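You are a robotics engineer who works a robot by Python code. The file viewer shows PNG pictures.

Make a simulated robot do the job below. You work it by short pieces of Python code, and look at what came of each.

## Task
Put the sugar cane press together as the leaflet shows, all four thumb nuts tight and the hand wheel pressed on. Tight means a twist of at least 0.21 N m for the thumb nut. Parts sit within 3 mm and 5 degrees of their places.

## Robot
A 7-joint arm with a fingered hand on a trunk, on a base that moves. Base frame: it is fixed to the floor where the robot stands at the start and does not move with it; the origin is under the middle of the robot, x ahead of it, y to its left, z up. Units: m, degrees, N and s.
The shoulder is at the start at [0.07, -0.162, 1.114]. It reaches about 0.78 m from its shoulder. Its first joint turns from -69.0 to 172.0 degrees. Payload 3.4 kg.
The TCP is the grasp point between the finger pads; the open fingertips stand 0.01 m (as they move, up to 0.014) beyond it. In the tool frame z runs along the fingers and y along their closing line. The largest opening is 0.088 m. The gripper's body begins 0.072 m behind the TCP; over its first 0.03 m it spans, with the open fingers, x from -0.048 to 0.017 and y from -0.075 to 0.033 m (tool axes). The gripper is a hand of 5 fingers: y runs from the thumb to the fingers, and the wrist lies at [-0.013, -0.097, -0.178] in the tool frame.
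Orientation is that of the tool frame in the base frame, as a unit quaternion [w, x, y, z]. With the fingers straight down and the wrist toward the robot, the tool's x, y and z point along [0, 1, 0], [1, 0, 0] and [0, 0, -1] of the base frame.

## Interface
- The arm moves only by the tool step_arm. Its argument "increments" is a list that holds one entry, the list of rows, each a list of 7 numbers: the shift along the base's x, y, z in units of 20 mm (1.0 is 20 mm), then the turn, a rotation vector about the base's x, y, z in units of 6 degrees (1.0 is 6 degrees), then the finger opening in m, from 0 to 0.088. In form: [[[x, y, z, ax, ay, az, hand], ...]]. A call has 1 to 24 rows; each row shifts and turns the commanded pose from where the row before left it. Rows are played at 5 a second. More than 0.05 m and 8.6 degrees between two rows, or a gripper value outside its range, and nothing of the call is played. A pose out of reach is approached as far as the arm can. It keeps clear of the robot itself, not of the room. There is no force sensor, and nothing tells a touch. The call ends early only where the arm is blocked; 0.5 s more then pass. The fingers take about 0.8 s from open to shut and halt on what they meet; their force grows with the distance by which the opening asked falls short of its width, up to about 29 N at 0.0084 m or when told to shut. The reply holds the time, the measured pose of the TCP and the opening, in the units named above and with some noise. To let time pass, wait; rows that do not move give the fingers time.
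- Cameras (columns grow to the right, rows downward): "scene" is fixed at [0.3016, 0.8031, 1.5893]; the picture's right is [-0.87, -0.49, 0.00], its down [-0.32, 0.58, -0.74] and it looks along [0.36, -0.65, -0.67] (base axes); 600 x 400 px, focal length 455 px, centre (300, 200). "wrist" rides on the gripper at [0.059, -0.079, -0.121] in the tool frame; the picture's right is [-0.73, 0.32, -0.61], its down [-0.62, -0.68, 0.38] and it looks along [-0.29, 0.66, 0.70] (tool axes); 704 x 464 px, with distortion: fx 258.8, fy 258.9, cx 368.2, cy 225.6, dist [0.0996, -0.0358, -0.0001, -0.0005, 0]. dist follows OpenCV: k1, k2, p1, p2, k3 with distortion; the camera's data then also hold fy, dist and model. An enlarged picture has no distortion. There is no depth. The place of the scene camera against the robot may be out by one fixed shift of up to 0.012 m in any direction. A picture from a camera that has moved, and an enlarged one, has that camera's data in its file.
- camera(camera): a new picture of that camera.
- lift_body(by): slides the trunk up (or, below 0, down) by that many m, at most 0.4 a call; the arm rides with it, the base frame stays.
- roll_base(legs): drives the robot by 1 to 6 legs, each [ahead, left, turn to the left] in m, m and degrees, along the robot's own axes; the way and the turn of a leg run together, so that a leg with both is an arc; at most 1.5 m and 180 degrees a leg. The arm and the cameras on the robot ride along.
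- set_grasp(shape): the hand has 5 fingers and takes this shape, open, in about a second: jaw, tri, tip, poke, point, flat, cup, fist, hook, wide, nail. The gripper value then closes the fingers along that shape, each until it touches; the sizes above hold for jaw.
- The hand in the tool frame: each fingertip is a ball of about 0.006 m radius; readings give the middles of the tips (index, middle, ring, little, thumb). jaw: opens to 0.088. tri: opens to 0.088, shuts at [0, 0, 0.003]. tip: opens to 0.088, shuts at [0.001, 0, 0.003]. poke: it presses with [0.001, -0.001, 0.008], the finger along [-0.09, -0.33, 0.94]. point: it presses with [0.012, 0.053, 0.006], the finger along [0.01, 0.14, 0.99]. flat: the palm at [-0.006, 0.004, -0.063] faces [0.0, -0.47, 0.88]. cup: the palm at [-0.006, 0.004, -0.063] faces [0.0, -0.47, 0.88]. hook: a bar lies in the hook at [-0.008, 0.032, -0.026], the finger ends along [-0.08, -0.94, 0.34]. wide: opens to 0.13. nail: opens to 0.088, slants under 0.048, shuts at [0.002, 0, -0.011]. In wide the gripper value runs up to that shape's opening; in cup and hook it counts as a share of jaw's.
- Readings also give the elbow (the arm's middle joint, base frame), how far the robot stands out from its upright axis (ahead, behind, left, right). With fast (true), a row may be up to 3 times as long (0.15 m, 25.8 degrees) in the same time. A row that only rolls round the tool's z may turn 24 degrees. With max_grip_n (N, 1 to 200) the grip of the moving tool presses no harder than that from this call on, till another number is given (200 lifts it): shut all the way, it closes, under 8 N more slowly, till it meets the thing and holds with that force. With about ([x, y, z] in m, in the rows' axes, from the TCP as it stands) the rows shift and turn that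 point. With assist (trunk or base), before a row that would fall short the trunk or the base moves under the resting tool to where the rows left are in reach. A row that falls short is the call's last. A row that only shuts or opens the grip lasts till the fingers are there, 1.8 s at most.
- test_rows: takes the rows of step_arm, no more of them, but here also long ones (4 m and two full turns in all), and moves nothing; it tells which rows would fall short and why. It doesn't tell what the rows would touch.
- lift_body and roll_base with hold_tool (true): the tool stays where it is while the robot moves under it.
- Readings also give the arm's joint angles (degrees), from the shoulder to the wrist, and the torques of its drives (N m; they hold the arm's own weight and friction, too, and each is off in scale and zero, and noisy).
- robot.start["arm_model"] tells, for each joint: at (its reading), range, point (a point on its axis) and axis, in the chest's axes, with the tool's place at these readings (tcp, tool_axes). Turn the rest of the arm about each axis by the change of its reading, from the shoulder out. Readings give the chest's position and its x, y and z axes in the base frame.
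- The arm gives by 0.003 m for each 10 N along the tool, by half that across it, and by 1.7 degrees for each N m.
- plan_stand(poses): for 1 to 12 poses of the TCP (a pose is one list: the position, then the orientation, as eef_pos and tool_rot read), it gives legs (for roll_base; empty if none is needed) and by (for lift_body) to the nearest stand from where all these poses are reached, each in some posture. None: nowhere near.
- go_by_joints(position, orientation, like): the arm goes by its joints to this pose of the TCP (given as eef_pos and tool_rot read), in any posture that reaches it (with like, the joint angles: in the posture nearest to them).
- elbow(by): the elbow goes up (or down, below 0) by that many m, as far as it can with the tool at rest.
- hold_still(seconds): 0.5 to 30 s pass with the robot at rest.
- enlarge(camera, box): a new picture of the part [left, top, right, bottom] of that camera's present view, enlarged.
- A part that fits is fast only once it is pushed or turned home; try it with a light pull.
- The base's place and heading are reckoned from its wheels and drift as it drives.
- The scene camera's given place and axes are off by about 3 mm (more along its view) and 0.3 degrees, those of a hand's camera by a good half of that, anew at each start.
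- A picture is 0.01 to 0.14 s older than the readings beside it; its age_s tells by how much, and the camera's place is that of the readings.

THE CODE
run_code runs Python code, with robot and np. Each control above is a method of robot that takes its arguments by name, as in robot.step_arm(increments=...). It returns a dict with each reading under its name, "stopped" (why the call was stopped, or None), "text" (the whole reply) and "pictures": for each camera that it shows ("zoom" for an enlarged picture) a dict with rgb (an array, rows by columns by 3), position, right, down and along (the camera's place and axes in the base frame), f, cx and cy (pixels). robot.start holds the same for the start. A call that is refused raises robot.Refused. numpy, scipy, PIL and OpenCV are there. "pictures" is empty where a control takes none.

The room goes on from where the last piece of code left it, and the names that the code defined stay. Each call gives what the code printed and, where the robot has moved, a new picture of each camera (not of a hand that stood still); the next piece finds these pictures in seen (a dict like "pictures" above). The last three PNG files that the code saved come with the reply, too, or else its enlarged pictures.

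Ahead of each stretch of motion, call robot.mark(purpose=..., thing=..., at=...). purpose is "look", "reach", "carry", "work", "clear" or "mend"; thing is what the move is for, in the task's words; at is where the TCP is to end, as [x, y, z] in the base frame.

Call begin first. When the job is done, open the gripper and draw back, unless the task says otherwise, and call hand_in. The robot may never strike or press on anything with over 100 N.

Request:
begin()

```text
The code runs in /workdir/runs/start0.
time_s: 0.0
eef_pos: [0.3664, 0.0818, 1.1633]
tool_rot: [0.0, 0.707, 0.707, 0.001]
gripper_width: 0.0878
shape: jaw
fingertips: [[0.0054, 0.0493, 0.0014], [-0.0083, 0.0497, 0.0034], [-0.0225, 0.0504, 0.0], [-0.036, 0.0477, -0.0165], [0.0002, -0.0496, 0.0015]]
joint angles: [145.4, 10.3, -97.3, 108.4, -73.9, 80.8, -84.4]
joint torques: [7.62, 2.44, 2.12, -3.07, -0.39, 0.11, 0.1]
elbow: [0.2483, -0.1878, 1.3635]
trunk travel left (down, up): [-0.6, 0.34]
robot x, y, heading: [0.0001, 0.0005, -0.1]
stands out: [0.432, 0.261, 0.261, 0.261]
chest position: [0.0011, -0.0016, 1.1136]
chest axes: [[1.0, 0.0, -0.0004], [0.0, 1.0, 0.0008], [0.0004, -0.0008, 1.0]]
at 0 s; pictures: scene, wrist
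```

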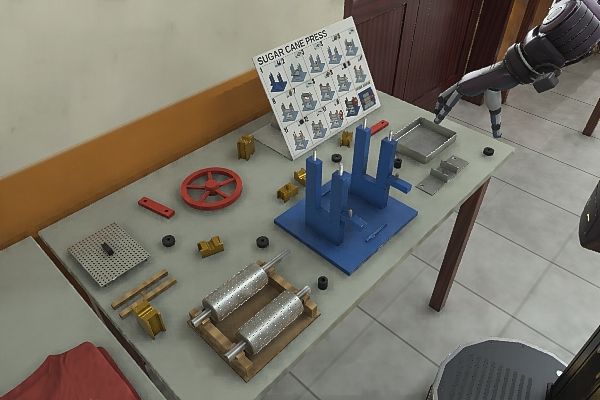

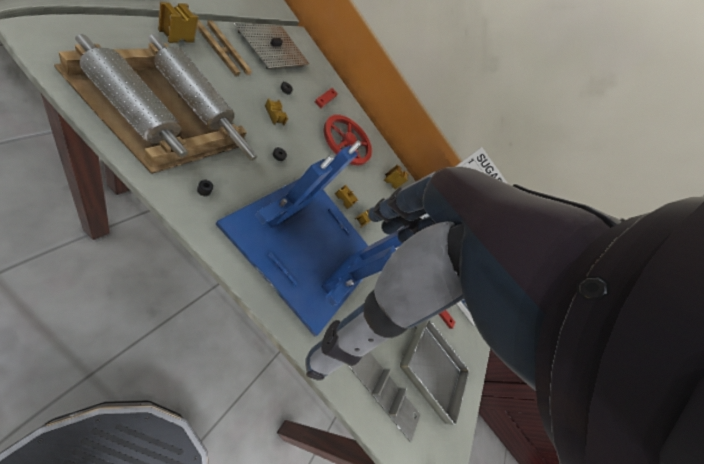

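```python
import json
print({k:v for k,v in robot.start.items() if k not in('pictures','text')})
for n,p in robot.start['pictures'].items():
    print(n,{k:v for k,v in p.items() if k!='rgb'})
from PIL import Image
r=robot.enlarge(camera='scene',box=[245,10,395,165])
z=r['pictures']['zoom']; print({k:v for k,v in z.items() if k!='rgb'}, z['rgb'].shape)
```

```text
{'stopped': None, 'time_s': 0.0, 'eef_pos': [0.3664, 0.0818, 1.1633], 'tool_rot': [0.0, 0.707, 0.707, 0.001], 'gripper_width': 0.0878, 'shape': 'jaw', 'fingertips': [[0.0054, 0.0493, 0.0014], [-0.0083, 0.0497, 0.0034], [-0.0225, 0.0504, 0.0], [-0.036, 0.0477, -0.0165], [0.0002, -0.0496, 0.0015]], 'joint angles': [145.4, 10.3, -97.3, 108.4, -73.9, 80.8, -84.4], 'joint torques': [7.62, 2.44, 2.12, -3.07, -0.39, 0.11, 0.1], 'elbow': [0.2483, -0.1878, 1.3635], 'trunk travel left (down, up)': [-0.6, 0.34], 'robot x, y, heading': [0.0001, 0.0005, -0.1], 'stands out': [0.432, 0.261, 0.261, 0.261], 'chest position': [0.0011, -0.0016, 1.1136], 'chest axes': [[1.0, 0.0, -0.0004], [0.0, 1.0, 0.0008], [0.0004, -0.0008, 1.0]], 'arm_model': {'at': [145.39, 10.32, -97.35, 108.43, -73.9, 80.78, -84.36], 'range': [[-66.0, 170.0], [-23.0, 147.0], [-147.0, 147.0], [2.0, 144.0], [-164.0, 164.0], [-81.0, 81.0], [-172.0, 172.0]], 'point': [[0.0695, -0.0943, 0.0001], [0.0695, -0.1608, 0.0002], [0.1213, -0.1774, 0.0752], [0.248, -0.1881, 0.2525], [0.2665, -0.1021, 0.2595], [0.2699, 0.0722, 0.2263], [0.303, 0.0722, 0.1824]], 'axis': [[0.0, -1.0, 0.0008], [0.8232, -0.0004, -0.5677], [0.5585, -0.1785, 0.8101], [-0.8035, 0.1262, 0.5818], [0.019, 0.9822, -0.1869], [-0.7945, -0.0987, -0.5992], [0.6022, -0.0005, -0.7984]], 'slides': [False, False, False, False, False, False, False], 'tcp': [0.3669, 0.0847, 0.0485], 'tool_axes': [[0.0, 1.0,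 -0.0006], [1.0, 0.0, 0.0004], [0.0004, -0.0006, -1.0]]}}
scene {'position': array([0.3016, 0.8031, 1.5893]), 'right': array([-0.8744, -0.4851,  0.    ]), 'down': array([-0.3242,  0.5844, -0.7439]), 'along': array([ 0.3609, -0.6505, -0.6683]), 'f': 454.6, 'cx': 300.0, 'cy': 200.0, 'age_s': 0.103}
wrist {'position': array([0.2885, 0.1423, 1.2824]), 'right': array([ 0.3227, -0.7262,  0.607 ]), 'down': array([-0.6812, -0.6235, -0.3837]), 'along': array([ 0.6571, -0.2898, -0.6958]), 'f': 258.8, 'cx': 368.2, 'cy': 225.6, 'fy': 258.9, 'dist': array([ 0.0996, -0.0358, -0.0001, -0.0005,  0.    ]), 'model': 'radial', 'age_s': 0.044}
{'position': array([0.3016, 0.8031, 1.5893]), 'right': array([-0.8744, -0.4851,  0.    ]), 'down': array([-0.3242,  0.5844, -0.7439]), 'along': array([ 0.3609, -0.6505, -0.6683]), 'f': 1173.2, 'cx': 248.4, 'cy': 490.3, 'age_s': 0.103} (400, 600, 3)
at 0 s; pictures: 002_zoom.png
```

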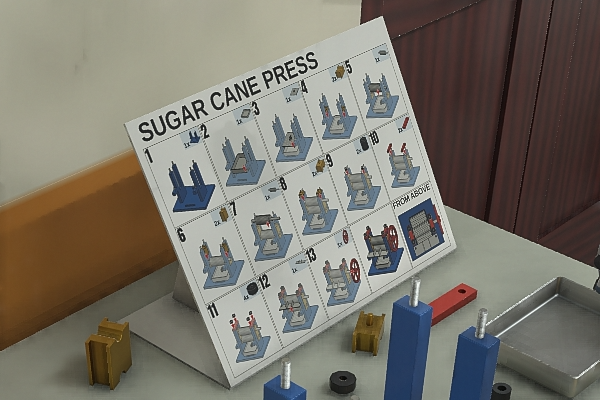

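```python
import cv2, os
os.makedirs('data',exist_ok=True)
def mosaic(cam,box,s=6):
    # tile enlarge over box
    l,t,r_,b=box
    W=int((r_-l)*s);H=int((b-t)*s)
    out=np.zeros((H,W,3),np.uint8)
    for y in np.arange(t,b,60):
        for x in np.arange(l,r_,90):
            x0=min(max(x-3,0),600-99);y0=min(max(y-3,0),400-66)
            z=robot.enlarge(camera=cam,box=[int(x0),int(y0),int(x0+99),int(y0+66)])['pictures']['zoom']
            k=z['f']/454.6
            # map
            U,V=np.meshgrid(np.arange(W),np.arange(H))
            u=l+U/s; v=t+V/s
            mu=((u-300)*k+z['cx']).astype(np.float32); mv=((v-200)*k+z['cy']).astype(np.float32)
            m=(mu>=0)&(mu<=599)&(mv>=0)&(mv<=399)&(u>=x)&(u<x+90)&(v>=y)&(v<y+60)
            w=cv2.remap(z['rgb'],mu,mv,cv2.INTER_CUBIC)
            out[m]=w[m]
    return out
L=mosaic('scene',[245,10,395,165])
Image.fromarray(L).save('leaf.png')
```

```text
at 0 s; pictures: leaf.png
```

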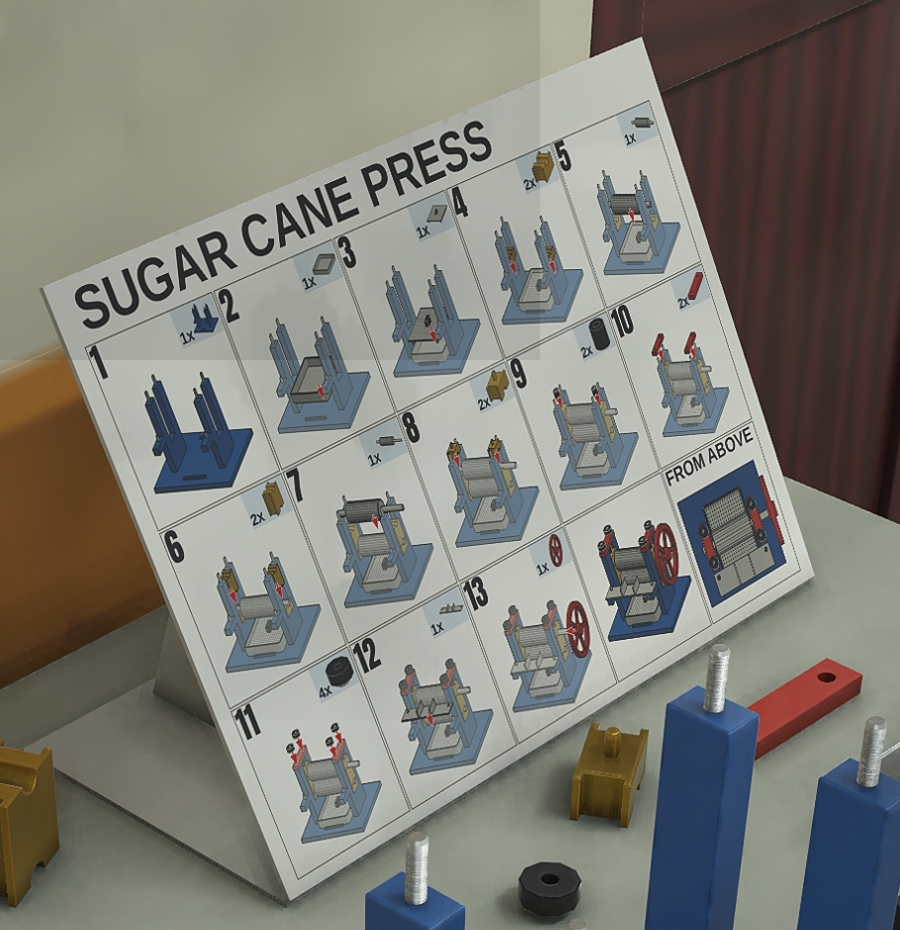

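```python
src=np.float32([[44,287],[641,38],[814,578],[289,903]])
Wd,Hd=2400,1800
M=cv2.getPerspectiveTransform(src,np.float32([[0,0],[Wd,0],[Wd,Hd],[0,Hd]]))
R=cv2.warpPerspective(L,M,(Wd,Hd),flags=cv2.INTER_CUBIC)
Image.fromarray(R[200:1280,:1500]).save('l1.png')
Image.fromarray(R[200:1280,1000:]).save('l2.png')
Image.fromarray(R[1150:,:]).save('l3.png')
```

```text
at 0 s; pictures: l1.png, l2.png
```

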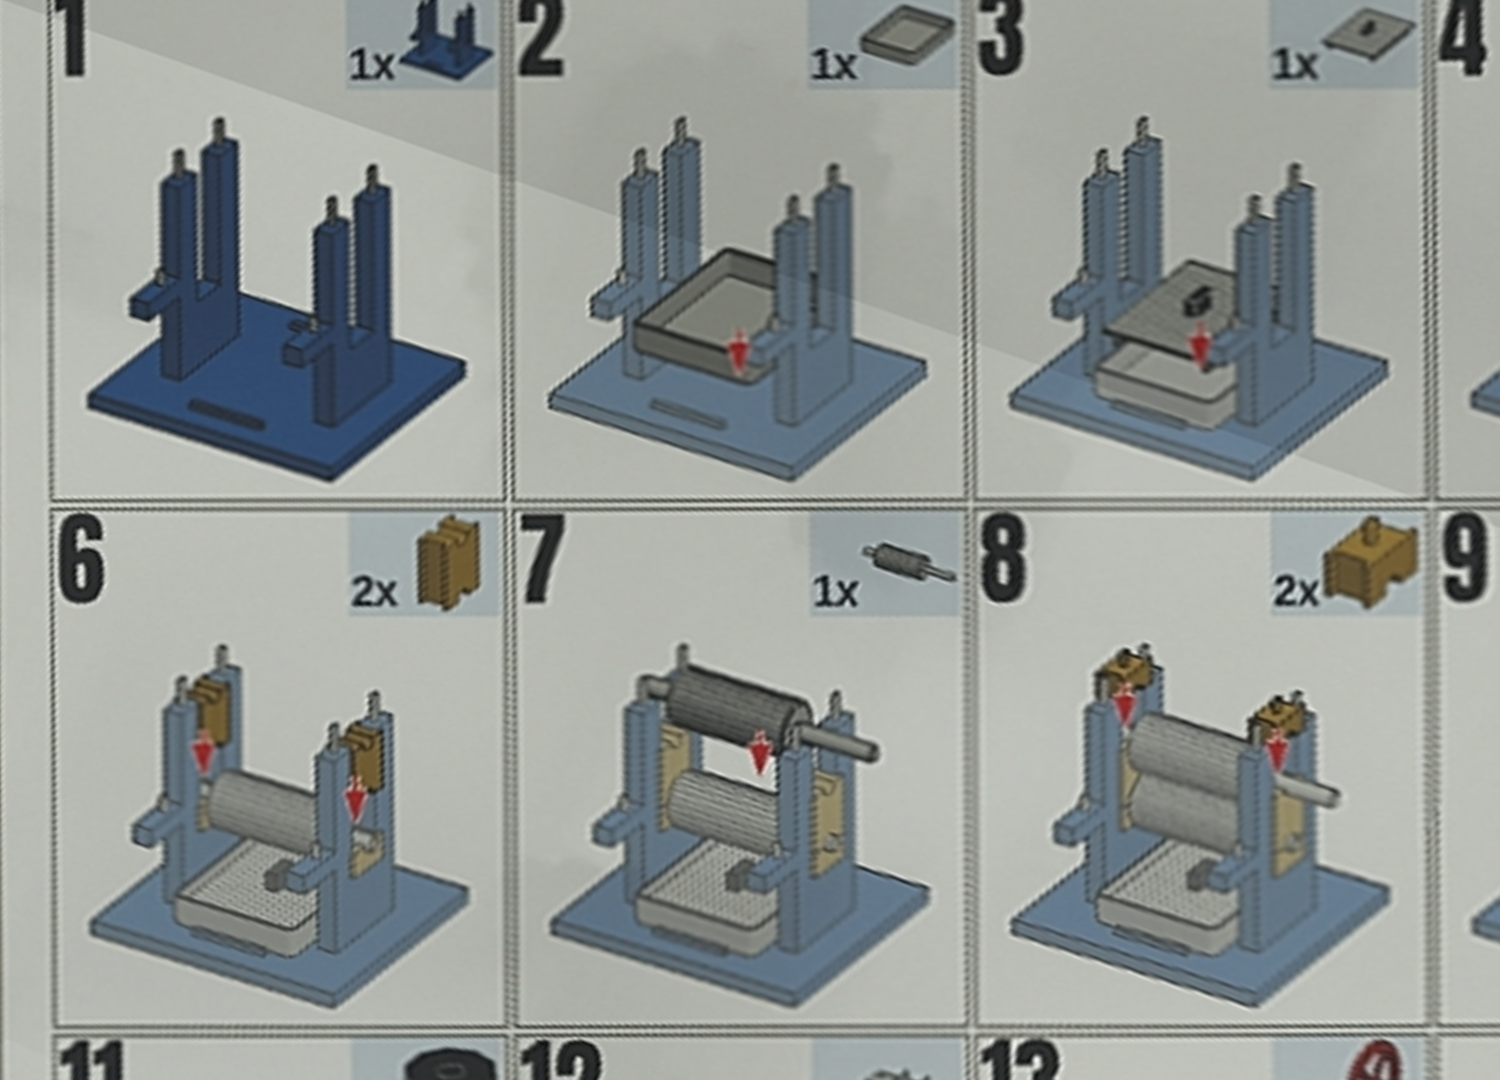

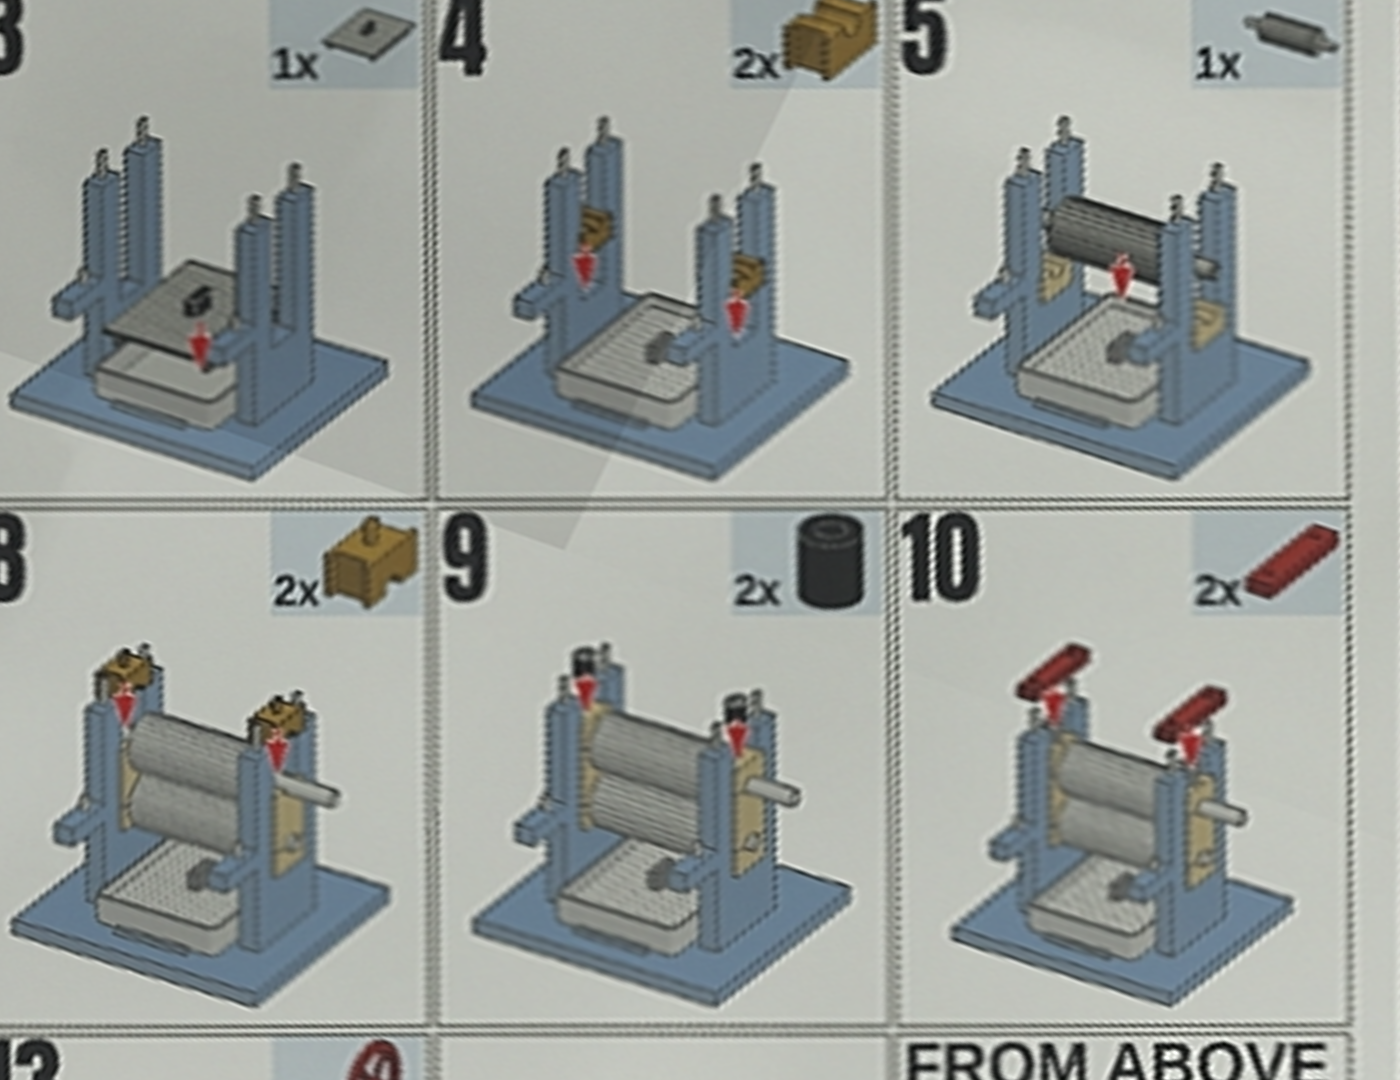

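```python
S0=mosaic('scene',[50,90,530,400])
np.save('data/S0.npy',S0)
def crop(S,box,org=(50,90),s=6,name='c.png',k=1):
    l,t,r_,b=box
    im=S[int((t-org[1])*s):int((b-org[1])*s),int((l-org[0])*s):int((r_-org[0])*s)]
    if k!=1: im=cv2.resize(im,None,fx=k,fy=k,interpolation=cv2.INTER_CUBIC)
    Image.fromarray(im).save(name)
crop(S0,[260,100,520,290],name='a.png')
crop(S0,[55,120,290,300],name='b.png')
crop(S0,[100,230,345,395],name='c.png')
```

```text
at 0 s; pictures: a.png, b.png, c.png
```

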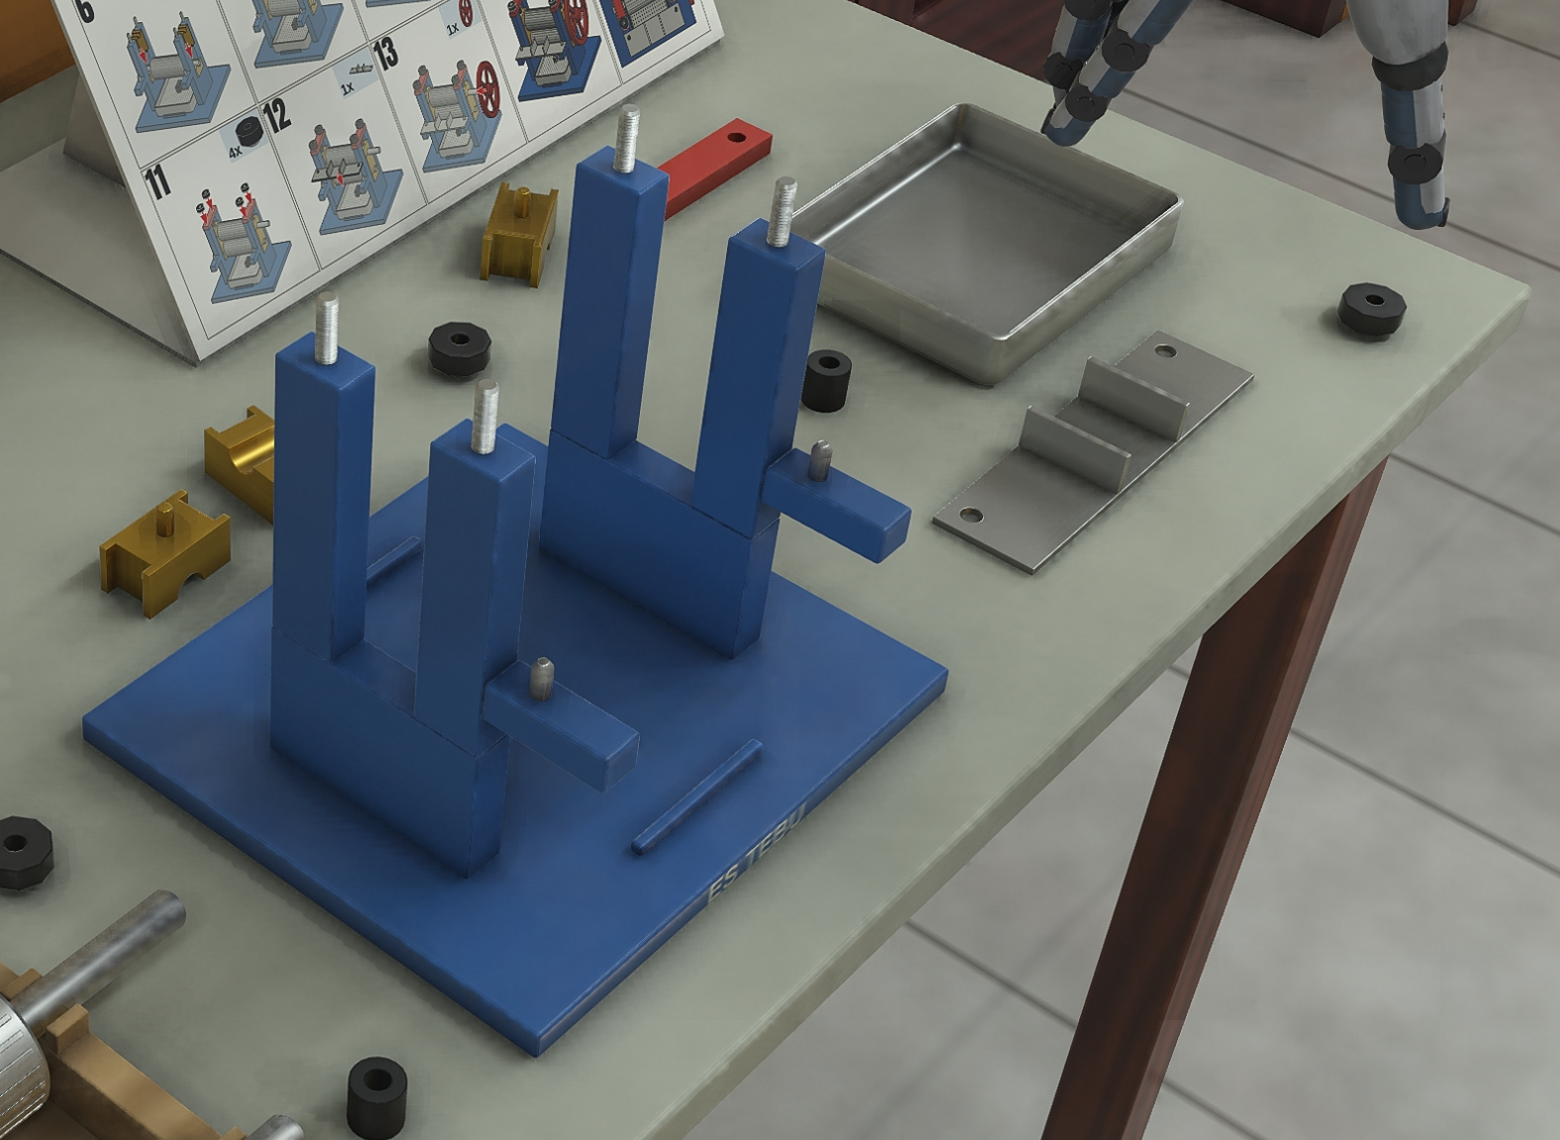

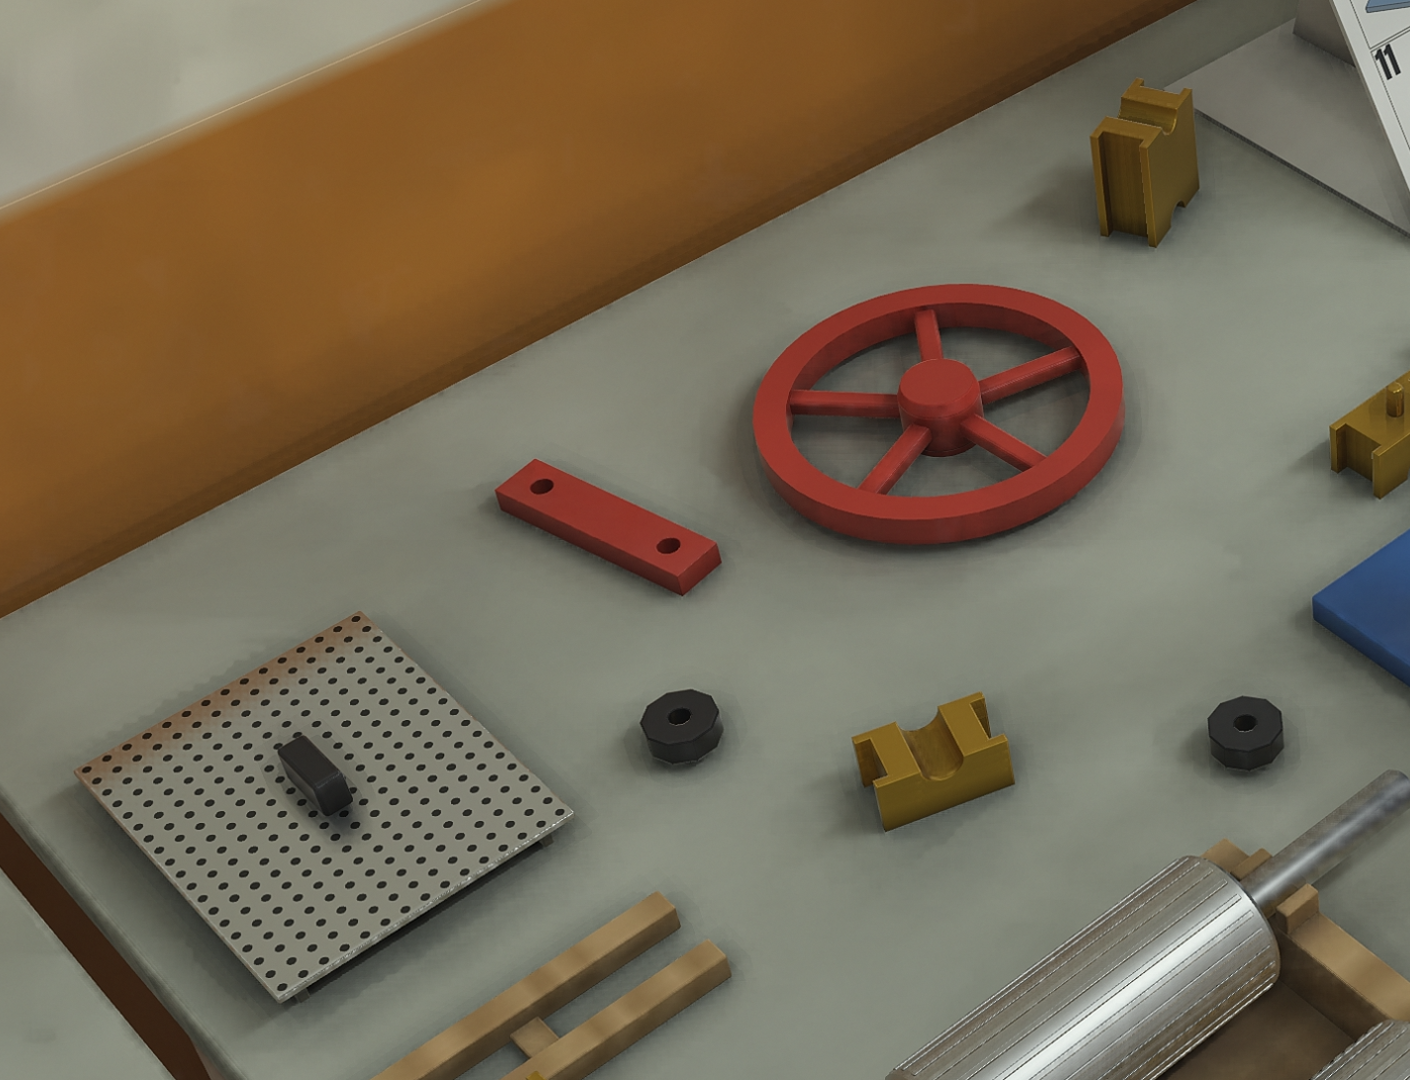

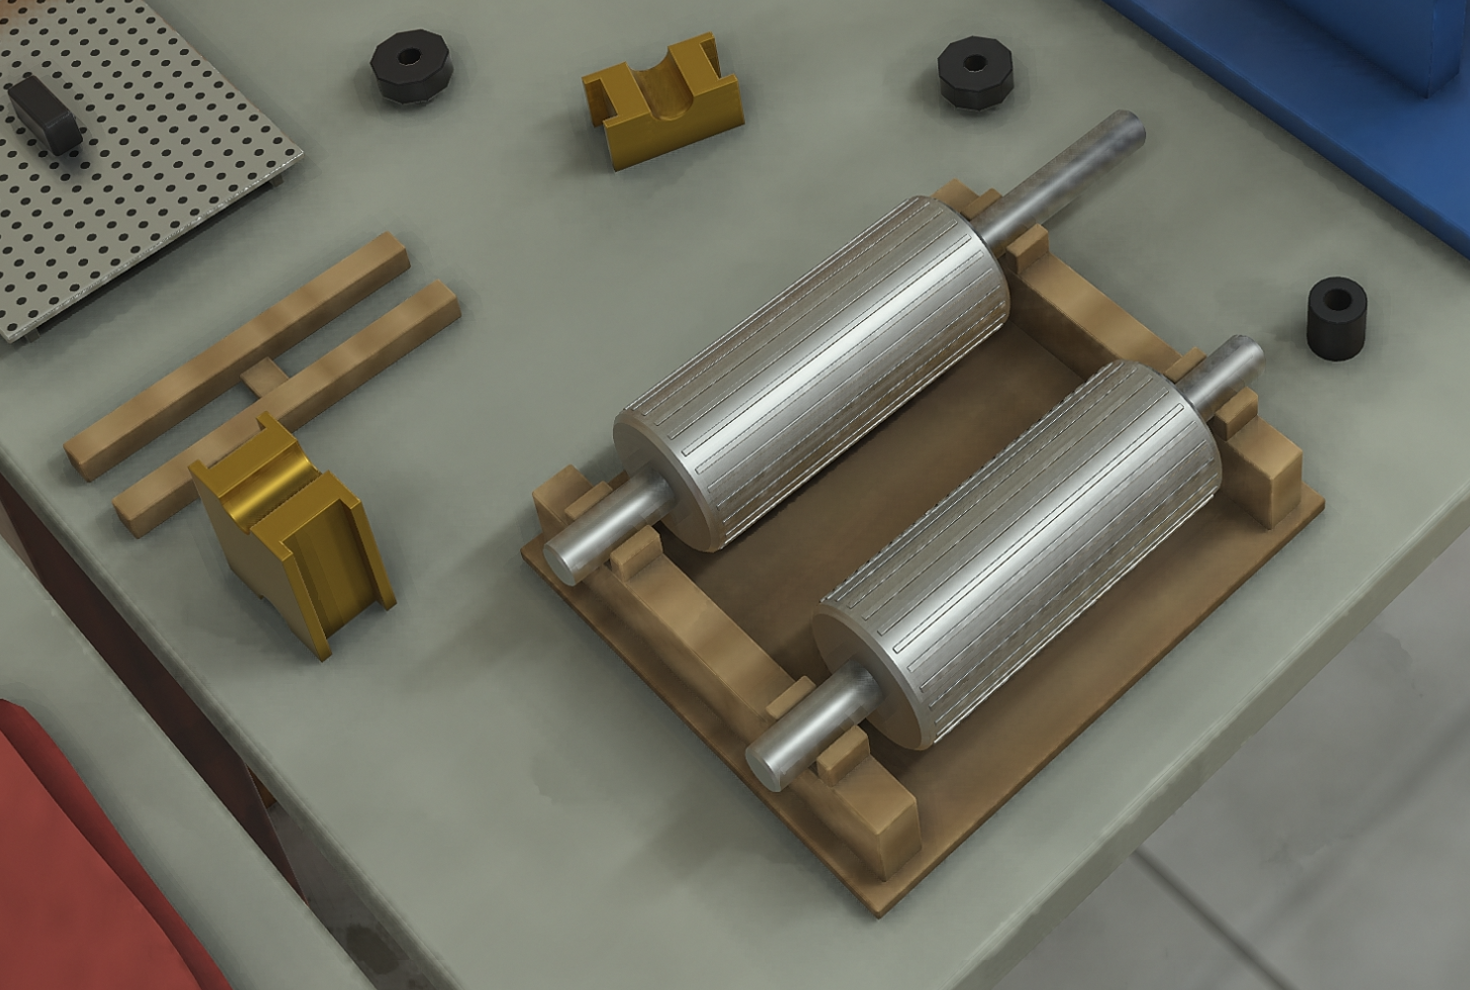

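```python
Image.fromarray(R[1220:1780,:1440]).save('l3.png')
Image.fromarray(cv2.resize(R[1220:1780,1400:],None,fx=1.5,fy=1.5,interpolation=cv2.INTER_CUBIC)).save('l4.png')
```

```text
at 0 s; pictures: l3.png, l4.png
```

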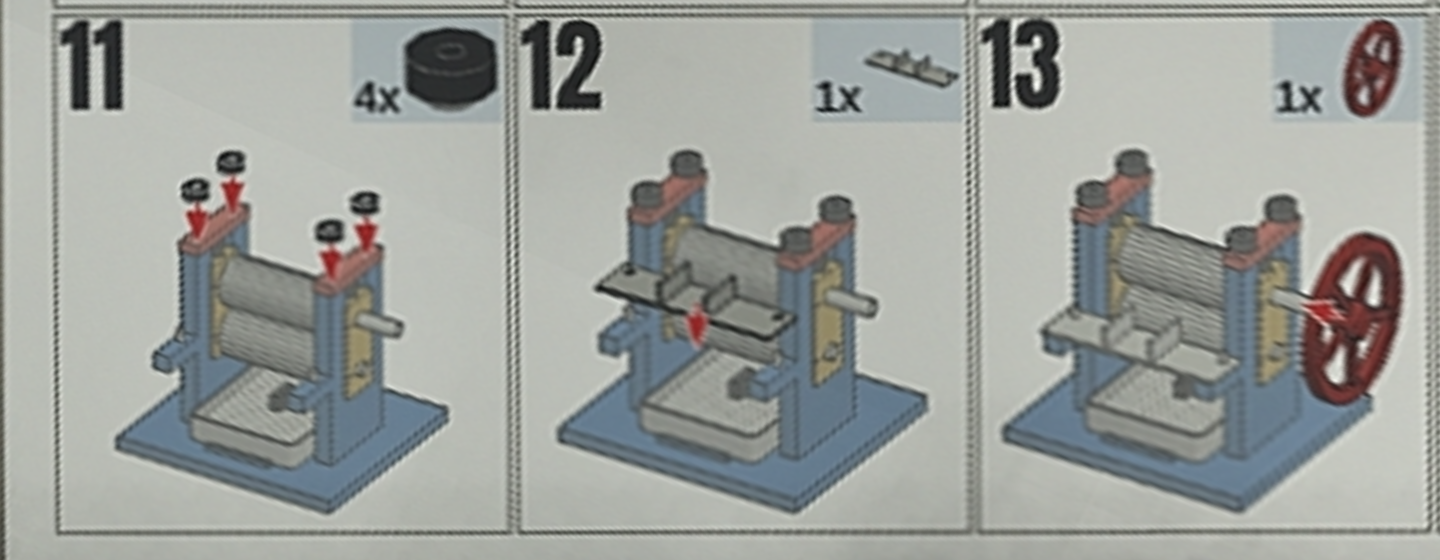

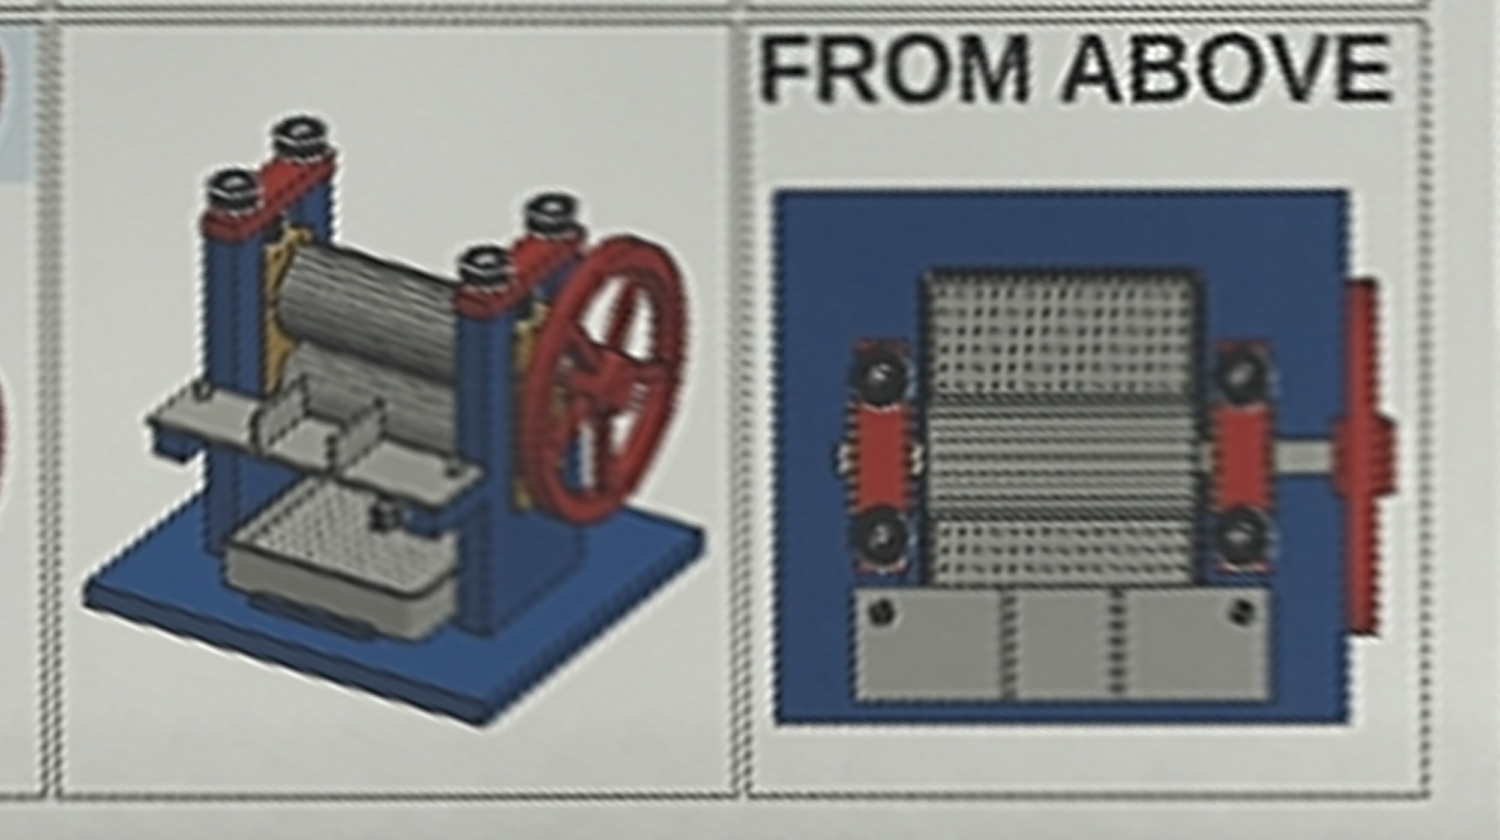

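```python
def zoom(cam,box):
    return robot.enlarge(camera=cam,box=[int(b) for b in box])['pictures']['zoom']
Z={}
Z['w0a']=zoom('wrist',[205,130,415,340])
Z['w0b']=zoom('wrist',[40,0,300,200])
Z['w0c']=zoom('wrist',[335,300,495,450])
for k in Z: print(k,{a:b for a,b in Z[k].items() if a!='rgb'},Z[k]['rgb'].shape)
```

```text
w0a {'position': array([0.2885, 0.1423, 1.2824]), 'right': array([ 0.3227, -0.7262,  0.607 ]), 'down': array([-0.6812, -0.6235, -0.3837]), 'along': array([ 0.6571, -0.2898, -0.6958]), 'f': 578.1, 'cx': 476.3, 'cy': 210.1, 'age_s': 0.044} (461, 704, 3)
w0b {'position': array([0.2885, 0.1423, 1.2824]), 'right': array([ 0.3227, -0.7262,  0.607 ]), 'down': array([-0.6812, -0.6235, -0.3837]), 'along': array([ 0.6571, -0.2898, -0.6958]), 'f': 625.3, 'cx': 807.0, 'cy': 518.5, 'age_s': 0.044} (461, 704, 3)
w0c {'position': array([0.2885, 0.1423, 1.2824]), 'right': array([ 0.3227, -0.7262,  0.607 ]), 'down': array([-0.6812, -0.6235, -0.3837]), 'along': array([ 0.6571, -0.2898, -0.6958]), 'f': 846.6, 'cx': 203.6, 'cy': -237.1, 'age_s': 0.044} (461, 704, 3)
at 0 s; pictures: 045_zoom.png, 046_zoom.png, 047_zoom.png
```

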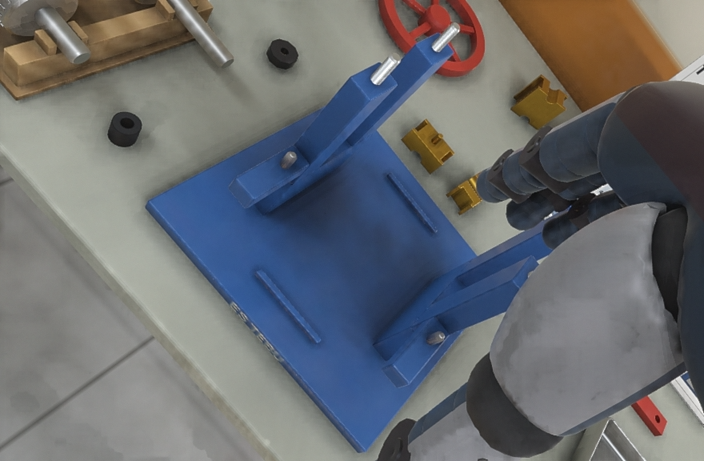

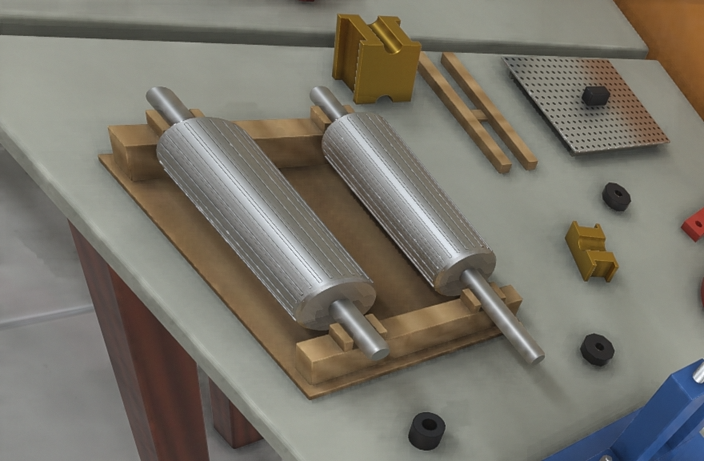

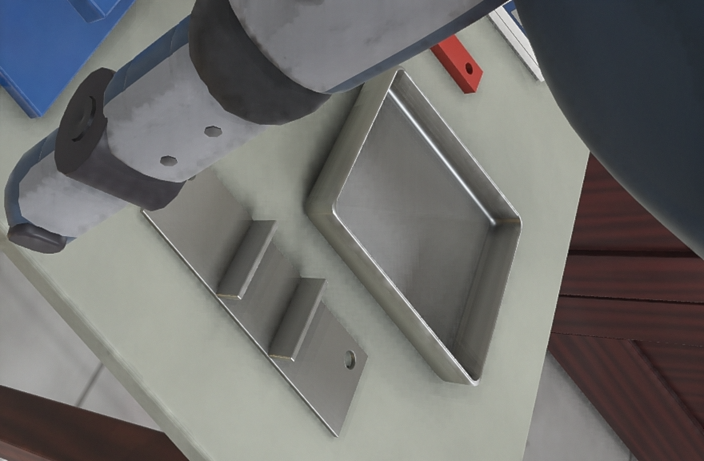

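```python
lib=r'''
import numpy as np, cv2
from PIL import Image, ImageDraw
from scipy.spatial.transform import Rotation as Rot
from scipy.optimize import least_squares
np.set_printoptions(precision=4,suppress=True,linewidth=150)
def camR(c):
    M=np.array([c['right'],c['down'],c['along']],float)
    u,s,vt=np.linalg.svd(M); return u@vt
def proj(c,P):
    P=np.asarray(P,float); q=(P-c['position'])@camR(c).T
    x=q[...,0]/q[...,2]; y=q[...,1]/q[...,2]
    if c.get('dist') is not None:
        k1,k2,p1,p2,k3=c['dist']; r2=x*x+y*y; d=1+k1*r2+k2*r2*r2+k3*r2**3
        x,y=x*d+2*p1*x*y+p2*(r2+2*x*x), y*d+p1*(r2+2*y*y)+2*p2*x*y
    return np.stack([c['f']*x+c['cx'],c.get('fy',c['f'])*y+c['cy']],-1)
def ray(c,uv):
    x=(uv[0]-c['cx'])/c['f']; y=(uv[1]-c['cy'])/c.get('fy',c['f'])
    if c.get('dist') is not None:
        x,y=cv2.undistortPoints(np.array([[[x,y]]],float),np.eye(3),np.array(c['dist'],float))[0,0]
    d=np.array([x,y,1.])@camR(c); return np.array(c['position'],float),d/np.linalg.norm(d)
def onz(c,uv,z):
    o,d=ray(c,uv); return o+d*(z-o[2])/d[2]
def onplane(c,uv,p,n):
    o,d=ray(c,uv); return o+d*np.dot(np.array(p)-o,n)/np.dot(d,n)
def tri(obs):
    A=np.zeros((3,3));b=np.zeros(3);rs=[ray(c,uv) for c,uv in obs]
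    for o,d in rs:
        Pm=np.eye(3)-np.outer(d,d);A+=Pm;b+=Pm@o
    X=np.linalg.solve(A,b)
    return X,[round(1000*np.linalg.norm(np.cross(X-o,d)),1) for o,d in rs]
def subcam(c,l,t,s):
    d={k:v for k,v in c.items() if k!='rgb'}
    d['f']=c['f']*s; d['cx']=(c['cx']-l)*s; d['cy']=(c['cy']-t)*s
    if 'fy' in c: d['fy']=c['fy']*s
    return d
def q2R(q): return Rot.from_quat([q[1],q[2],q[3],q[0]]).as_matrix()
def R2q(R_):
    q=Rot.from_matrix(R_).as_quat(); return [float(q[3]),float(q[0]),float(q[1]),float(q[2])]
def Rz(a): return Rot.from_euler('z',a,degrees=True).as_matrix()
def Rx(a): return Rot.from_euler('x',a,degrees=True).as_matrix()
def Ry(a): return Rot.from_euler('y',a,degrees=True).as_matrix()
'''
open('lib.py','w').write(lib); exec(lib)
SC0={k:v for k,v in robot.start['pictures']['scene'].items() if k!='rgb'}
W0={k:v for k,v in robot.start['pictures']['wrist'].items() if k!='rgb'}
cA=subcam(SC0,260,100,6); cB=subcam(SC0,55,120,6); cC=subcam(SC0,100,230,6)
pairs={'plNL':((cA,(538,1035)),(Z['w0a'],(149,201))),
'plNR':((cA,(947,670)),(Z['w0a'],(366,449))),
'studNL':((cA,(487,383)),(Z['w0a'],(394,61))),
'studFL':((cA,(327,296)),(Z['w0a'],(455,28))),
'spring':((cA,(377,1079)),(Z['w0a'],(127,123))),
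'nut':((cA,(16,842)),(Z['w0a'],(284,51))),
'nut2':((cB,(679,716)),(Z['w0b'],(619,194))),
'feedhole':((cA,(1165,351)),(Z['w0c'],(350,359))),
'caphole':((cA,(737,137)),(Z['w0c'],(469,68))),
'cradle':((cC,(1325,500)),(Z['w0b'],(308,395))),
'cradle2':((cC,(879,905)),(Z['w0b'],(99,156))),
}
for k,v in pairs.items(): print(k,*tri(v))
```

```text
plNL [0.5108 0.2017 0.8127] [np.float64(1.7), np.float64(1.7)]
plNR [ 0.4423 -0.0563  0.8124] [np.float64(1.6), np.float64(1.6)]
studNL [0.5787 0.1319 1.0343] [np.float64(3.2), np.float64(3.2)]
studFL [0.6489 0.1136 1.0347] [np.float64(2.4), np.float64(2.4)]
spring [0.5499 0.2537 0.8209] [np.float64(1.8), np.float64(1.8)]
nut [0.726  0.2148 0.8146] [np.float64(1.7), np.float64(1.7)]
nut2 [0.9224 0.3168 0.8122] [np.float64(1.0), np.float64(1.0)]
feedhole [ 0.4232 -0.3428  0.7953] [np.float64(2.8), np.float64(2.8)]
caphole [ 0.6743 -0.4156  0.7998] [np.float64(1.3), np.float64(1.3)]
cradle [0.5203 0.3202 0.8062] [np.float64(1.4), np.float64(1.4)]
cradle2 [0.5725 0.51   0.8051] [np.float64(1.4), np.float64(1.4)]
at 0 s; pictures: none, as the robot has not moved
```

```python
import time
lib2=r'''
def vview(cam,target,size,W=900,H=700,up=(0,0,1),base=None):
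    """virtual pinhole looking at target; size = width in m at target"""
    c=base if base is not None else (SC0 if cam=='scene' else robot.camera(camera='wrist')['pictures']['wrist'])
    c={k:v for k,v in c.items() if k!='rgb'}
    IW,IH=(600,400) if cam=='scene' else (704,464)
    o=np.array(c['position']); a=np.array(target)-o; D=np.linalg.norm(a); a/=D
    r=np.cross(a,up); r/=np.linalg.norm(r); d=np.cross(a,r)
    f=W*D/size
    v=dict(position=o,right=r,down=d,along=a,f=f,cx=W/2,cy=H/2)
    U,V=np.meshgrid(np.arange(W)+.5,np.arange(H)+.5)
    dirs=((U-W/2)/f)[...,None]*r+((V-H/2)/f)[...,None]*d+a
    uv=proj(c,o+dirs)
    q=dirs@camR(c).T
    ok=(uv[...,0]>=0)&(uv[...,0]<IW)&(uv[...,1]>=0)&(uv[...,1]<IH)&(q[...,2]>0)&(np.hypot(q[...,0],q[...,1])<1.75*q[...,2])
    sc=np.median(np.linalg.norm(uv[H//2,1:]-uv[H//2,:-1],axis=-1))
    k=min(6,max(1.0,1.1/sc))
    tw,th=int(IW/k),int(IH/k)
    out=np.zeros((H,W,3),np.uint8); done=~ok
    zs=[]
    for it in range(40):
        if done.all(): break
        p=uv[~done]; 
        y0=p[:,1].min(); sel=p[p[:,1]<y0+th*0.7]; x0=sel[:,0].min()
        x0=int(min(max(x0-tw*0.08,0),IW-tw)); y0=int(min(max(y0-th*0.08,0),IH-th))
        z=robot.enlarge(camera=cam,box=[x0,y0,x0+tw,y0+th])['pictures']['zoom']
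        z2=dict(z); 
        for kk in('position','right','down','along'): z2[kk]=c[kk]
        zs.append(z)
        m_=proj(z2,o+dirs)-.5
        h_,w_=z['rgb'].shape[:2]
        m=(m_[...,0]>=0)&(m_[...,0]<=w_-1)&(m_[...,1]>=0)&(m_[...,1]<=h_-1)&~done
        w=cv2.remap(z['rgb'],m_[...,0].astype(np.float32),m_[...,1].astype(np.float32),cv2.INTER_CUBIC)
        out[m]=w[m]; done|=m
        if m.sum()<20:
            done|=(uv[...,0]>=x0)&(uv[...,0]<x0+tw)&(uv[...,1]>=y0)&(uv[...,1]<y0+th)
    # average the pose readings of the tiles
    if cam!='scene' and zs:
        pm=np.mean([z['position'] for z in zs]+[o],0)
        Rm=Rot.from_matrix(np.array([camR(z) for z in zs]+[camR(c)])).mean().as_matrix()
        Rv=np.array([r,d,a])@camR(c).T@Rm
        v.update(position=pm,right=Rv[0],down=Rv[1],along=Rv[2]); v['Rcam']=Rm; v['spread']=np.std([z['position'] for z in zs]+[o],0)
    else: v['Rcam']=camR(c)
    v['rgb']=out; v['cam']=cam; v['n']=len(zs)
    return v
def show(v,name,segs=None,pts=None,grid=True,gain=1.0,col=(255,0,255)):
    im=Image.fromarray(np.clip(v['rgb'].astype(float)*gain,0,255).astype(np.uint8)); d=ImageDraw.Draw(im)
    H,W=v['rgb'].shape[:2]
    if grid:
        for x in range(0,W,100): d.line([(x,0),(x,8)],fill=(255,255,0)); d.text((x+2,8),str(x),fill=(255,255,0))
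        for y in range(100,H,100): d.line([(0,y),(8,y)],fill=(255,255,0)); d.text((10,y-5),str(y),fill=(255,255,0))
    if segs is not None:
        for s in segs:
            p=proj(v,np.array(s))-.5; d.line([tuple(x) for x in p],fill=col,width=1)
    if pts is not None:
        for P in pts:
            x,y=proj(v,P)-.5; d.line([(x-5,y),(x+5,y)],fill=(0,255,0)); d.line([(x,y-5),(x,y+5)],fill=(0,255,0))
    im.save(name)
'''
open('lib2.py','w').write(lib2); exec(lib2)
t0=time.time()
V={}
V['w0f']=vview('wrist',[0.58,0.07,0.90],0.36,1400,1300)
show(V['w0f'],'a.png'); print(time.time()-t0,V['w0f']['n'],V['w0f']['spread'],V['w0f']['position'])
```

```text
7.7825939655303955 9 [0. 0. 0.] [0.2885 0.1423 1.2824]
at 0 s; pictures: a.png
```

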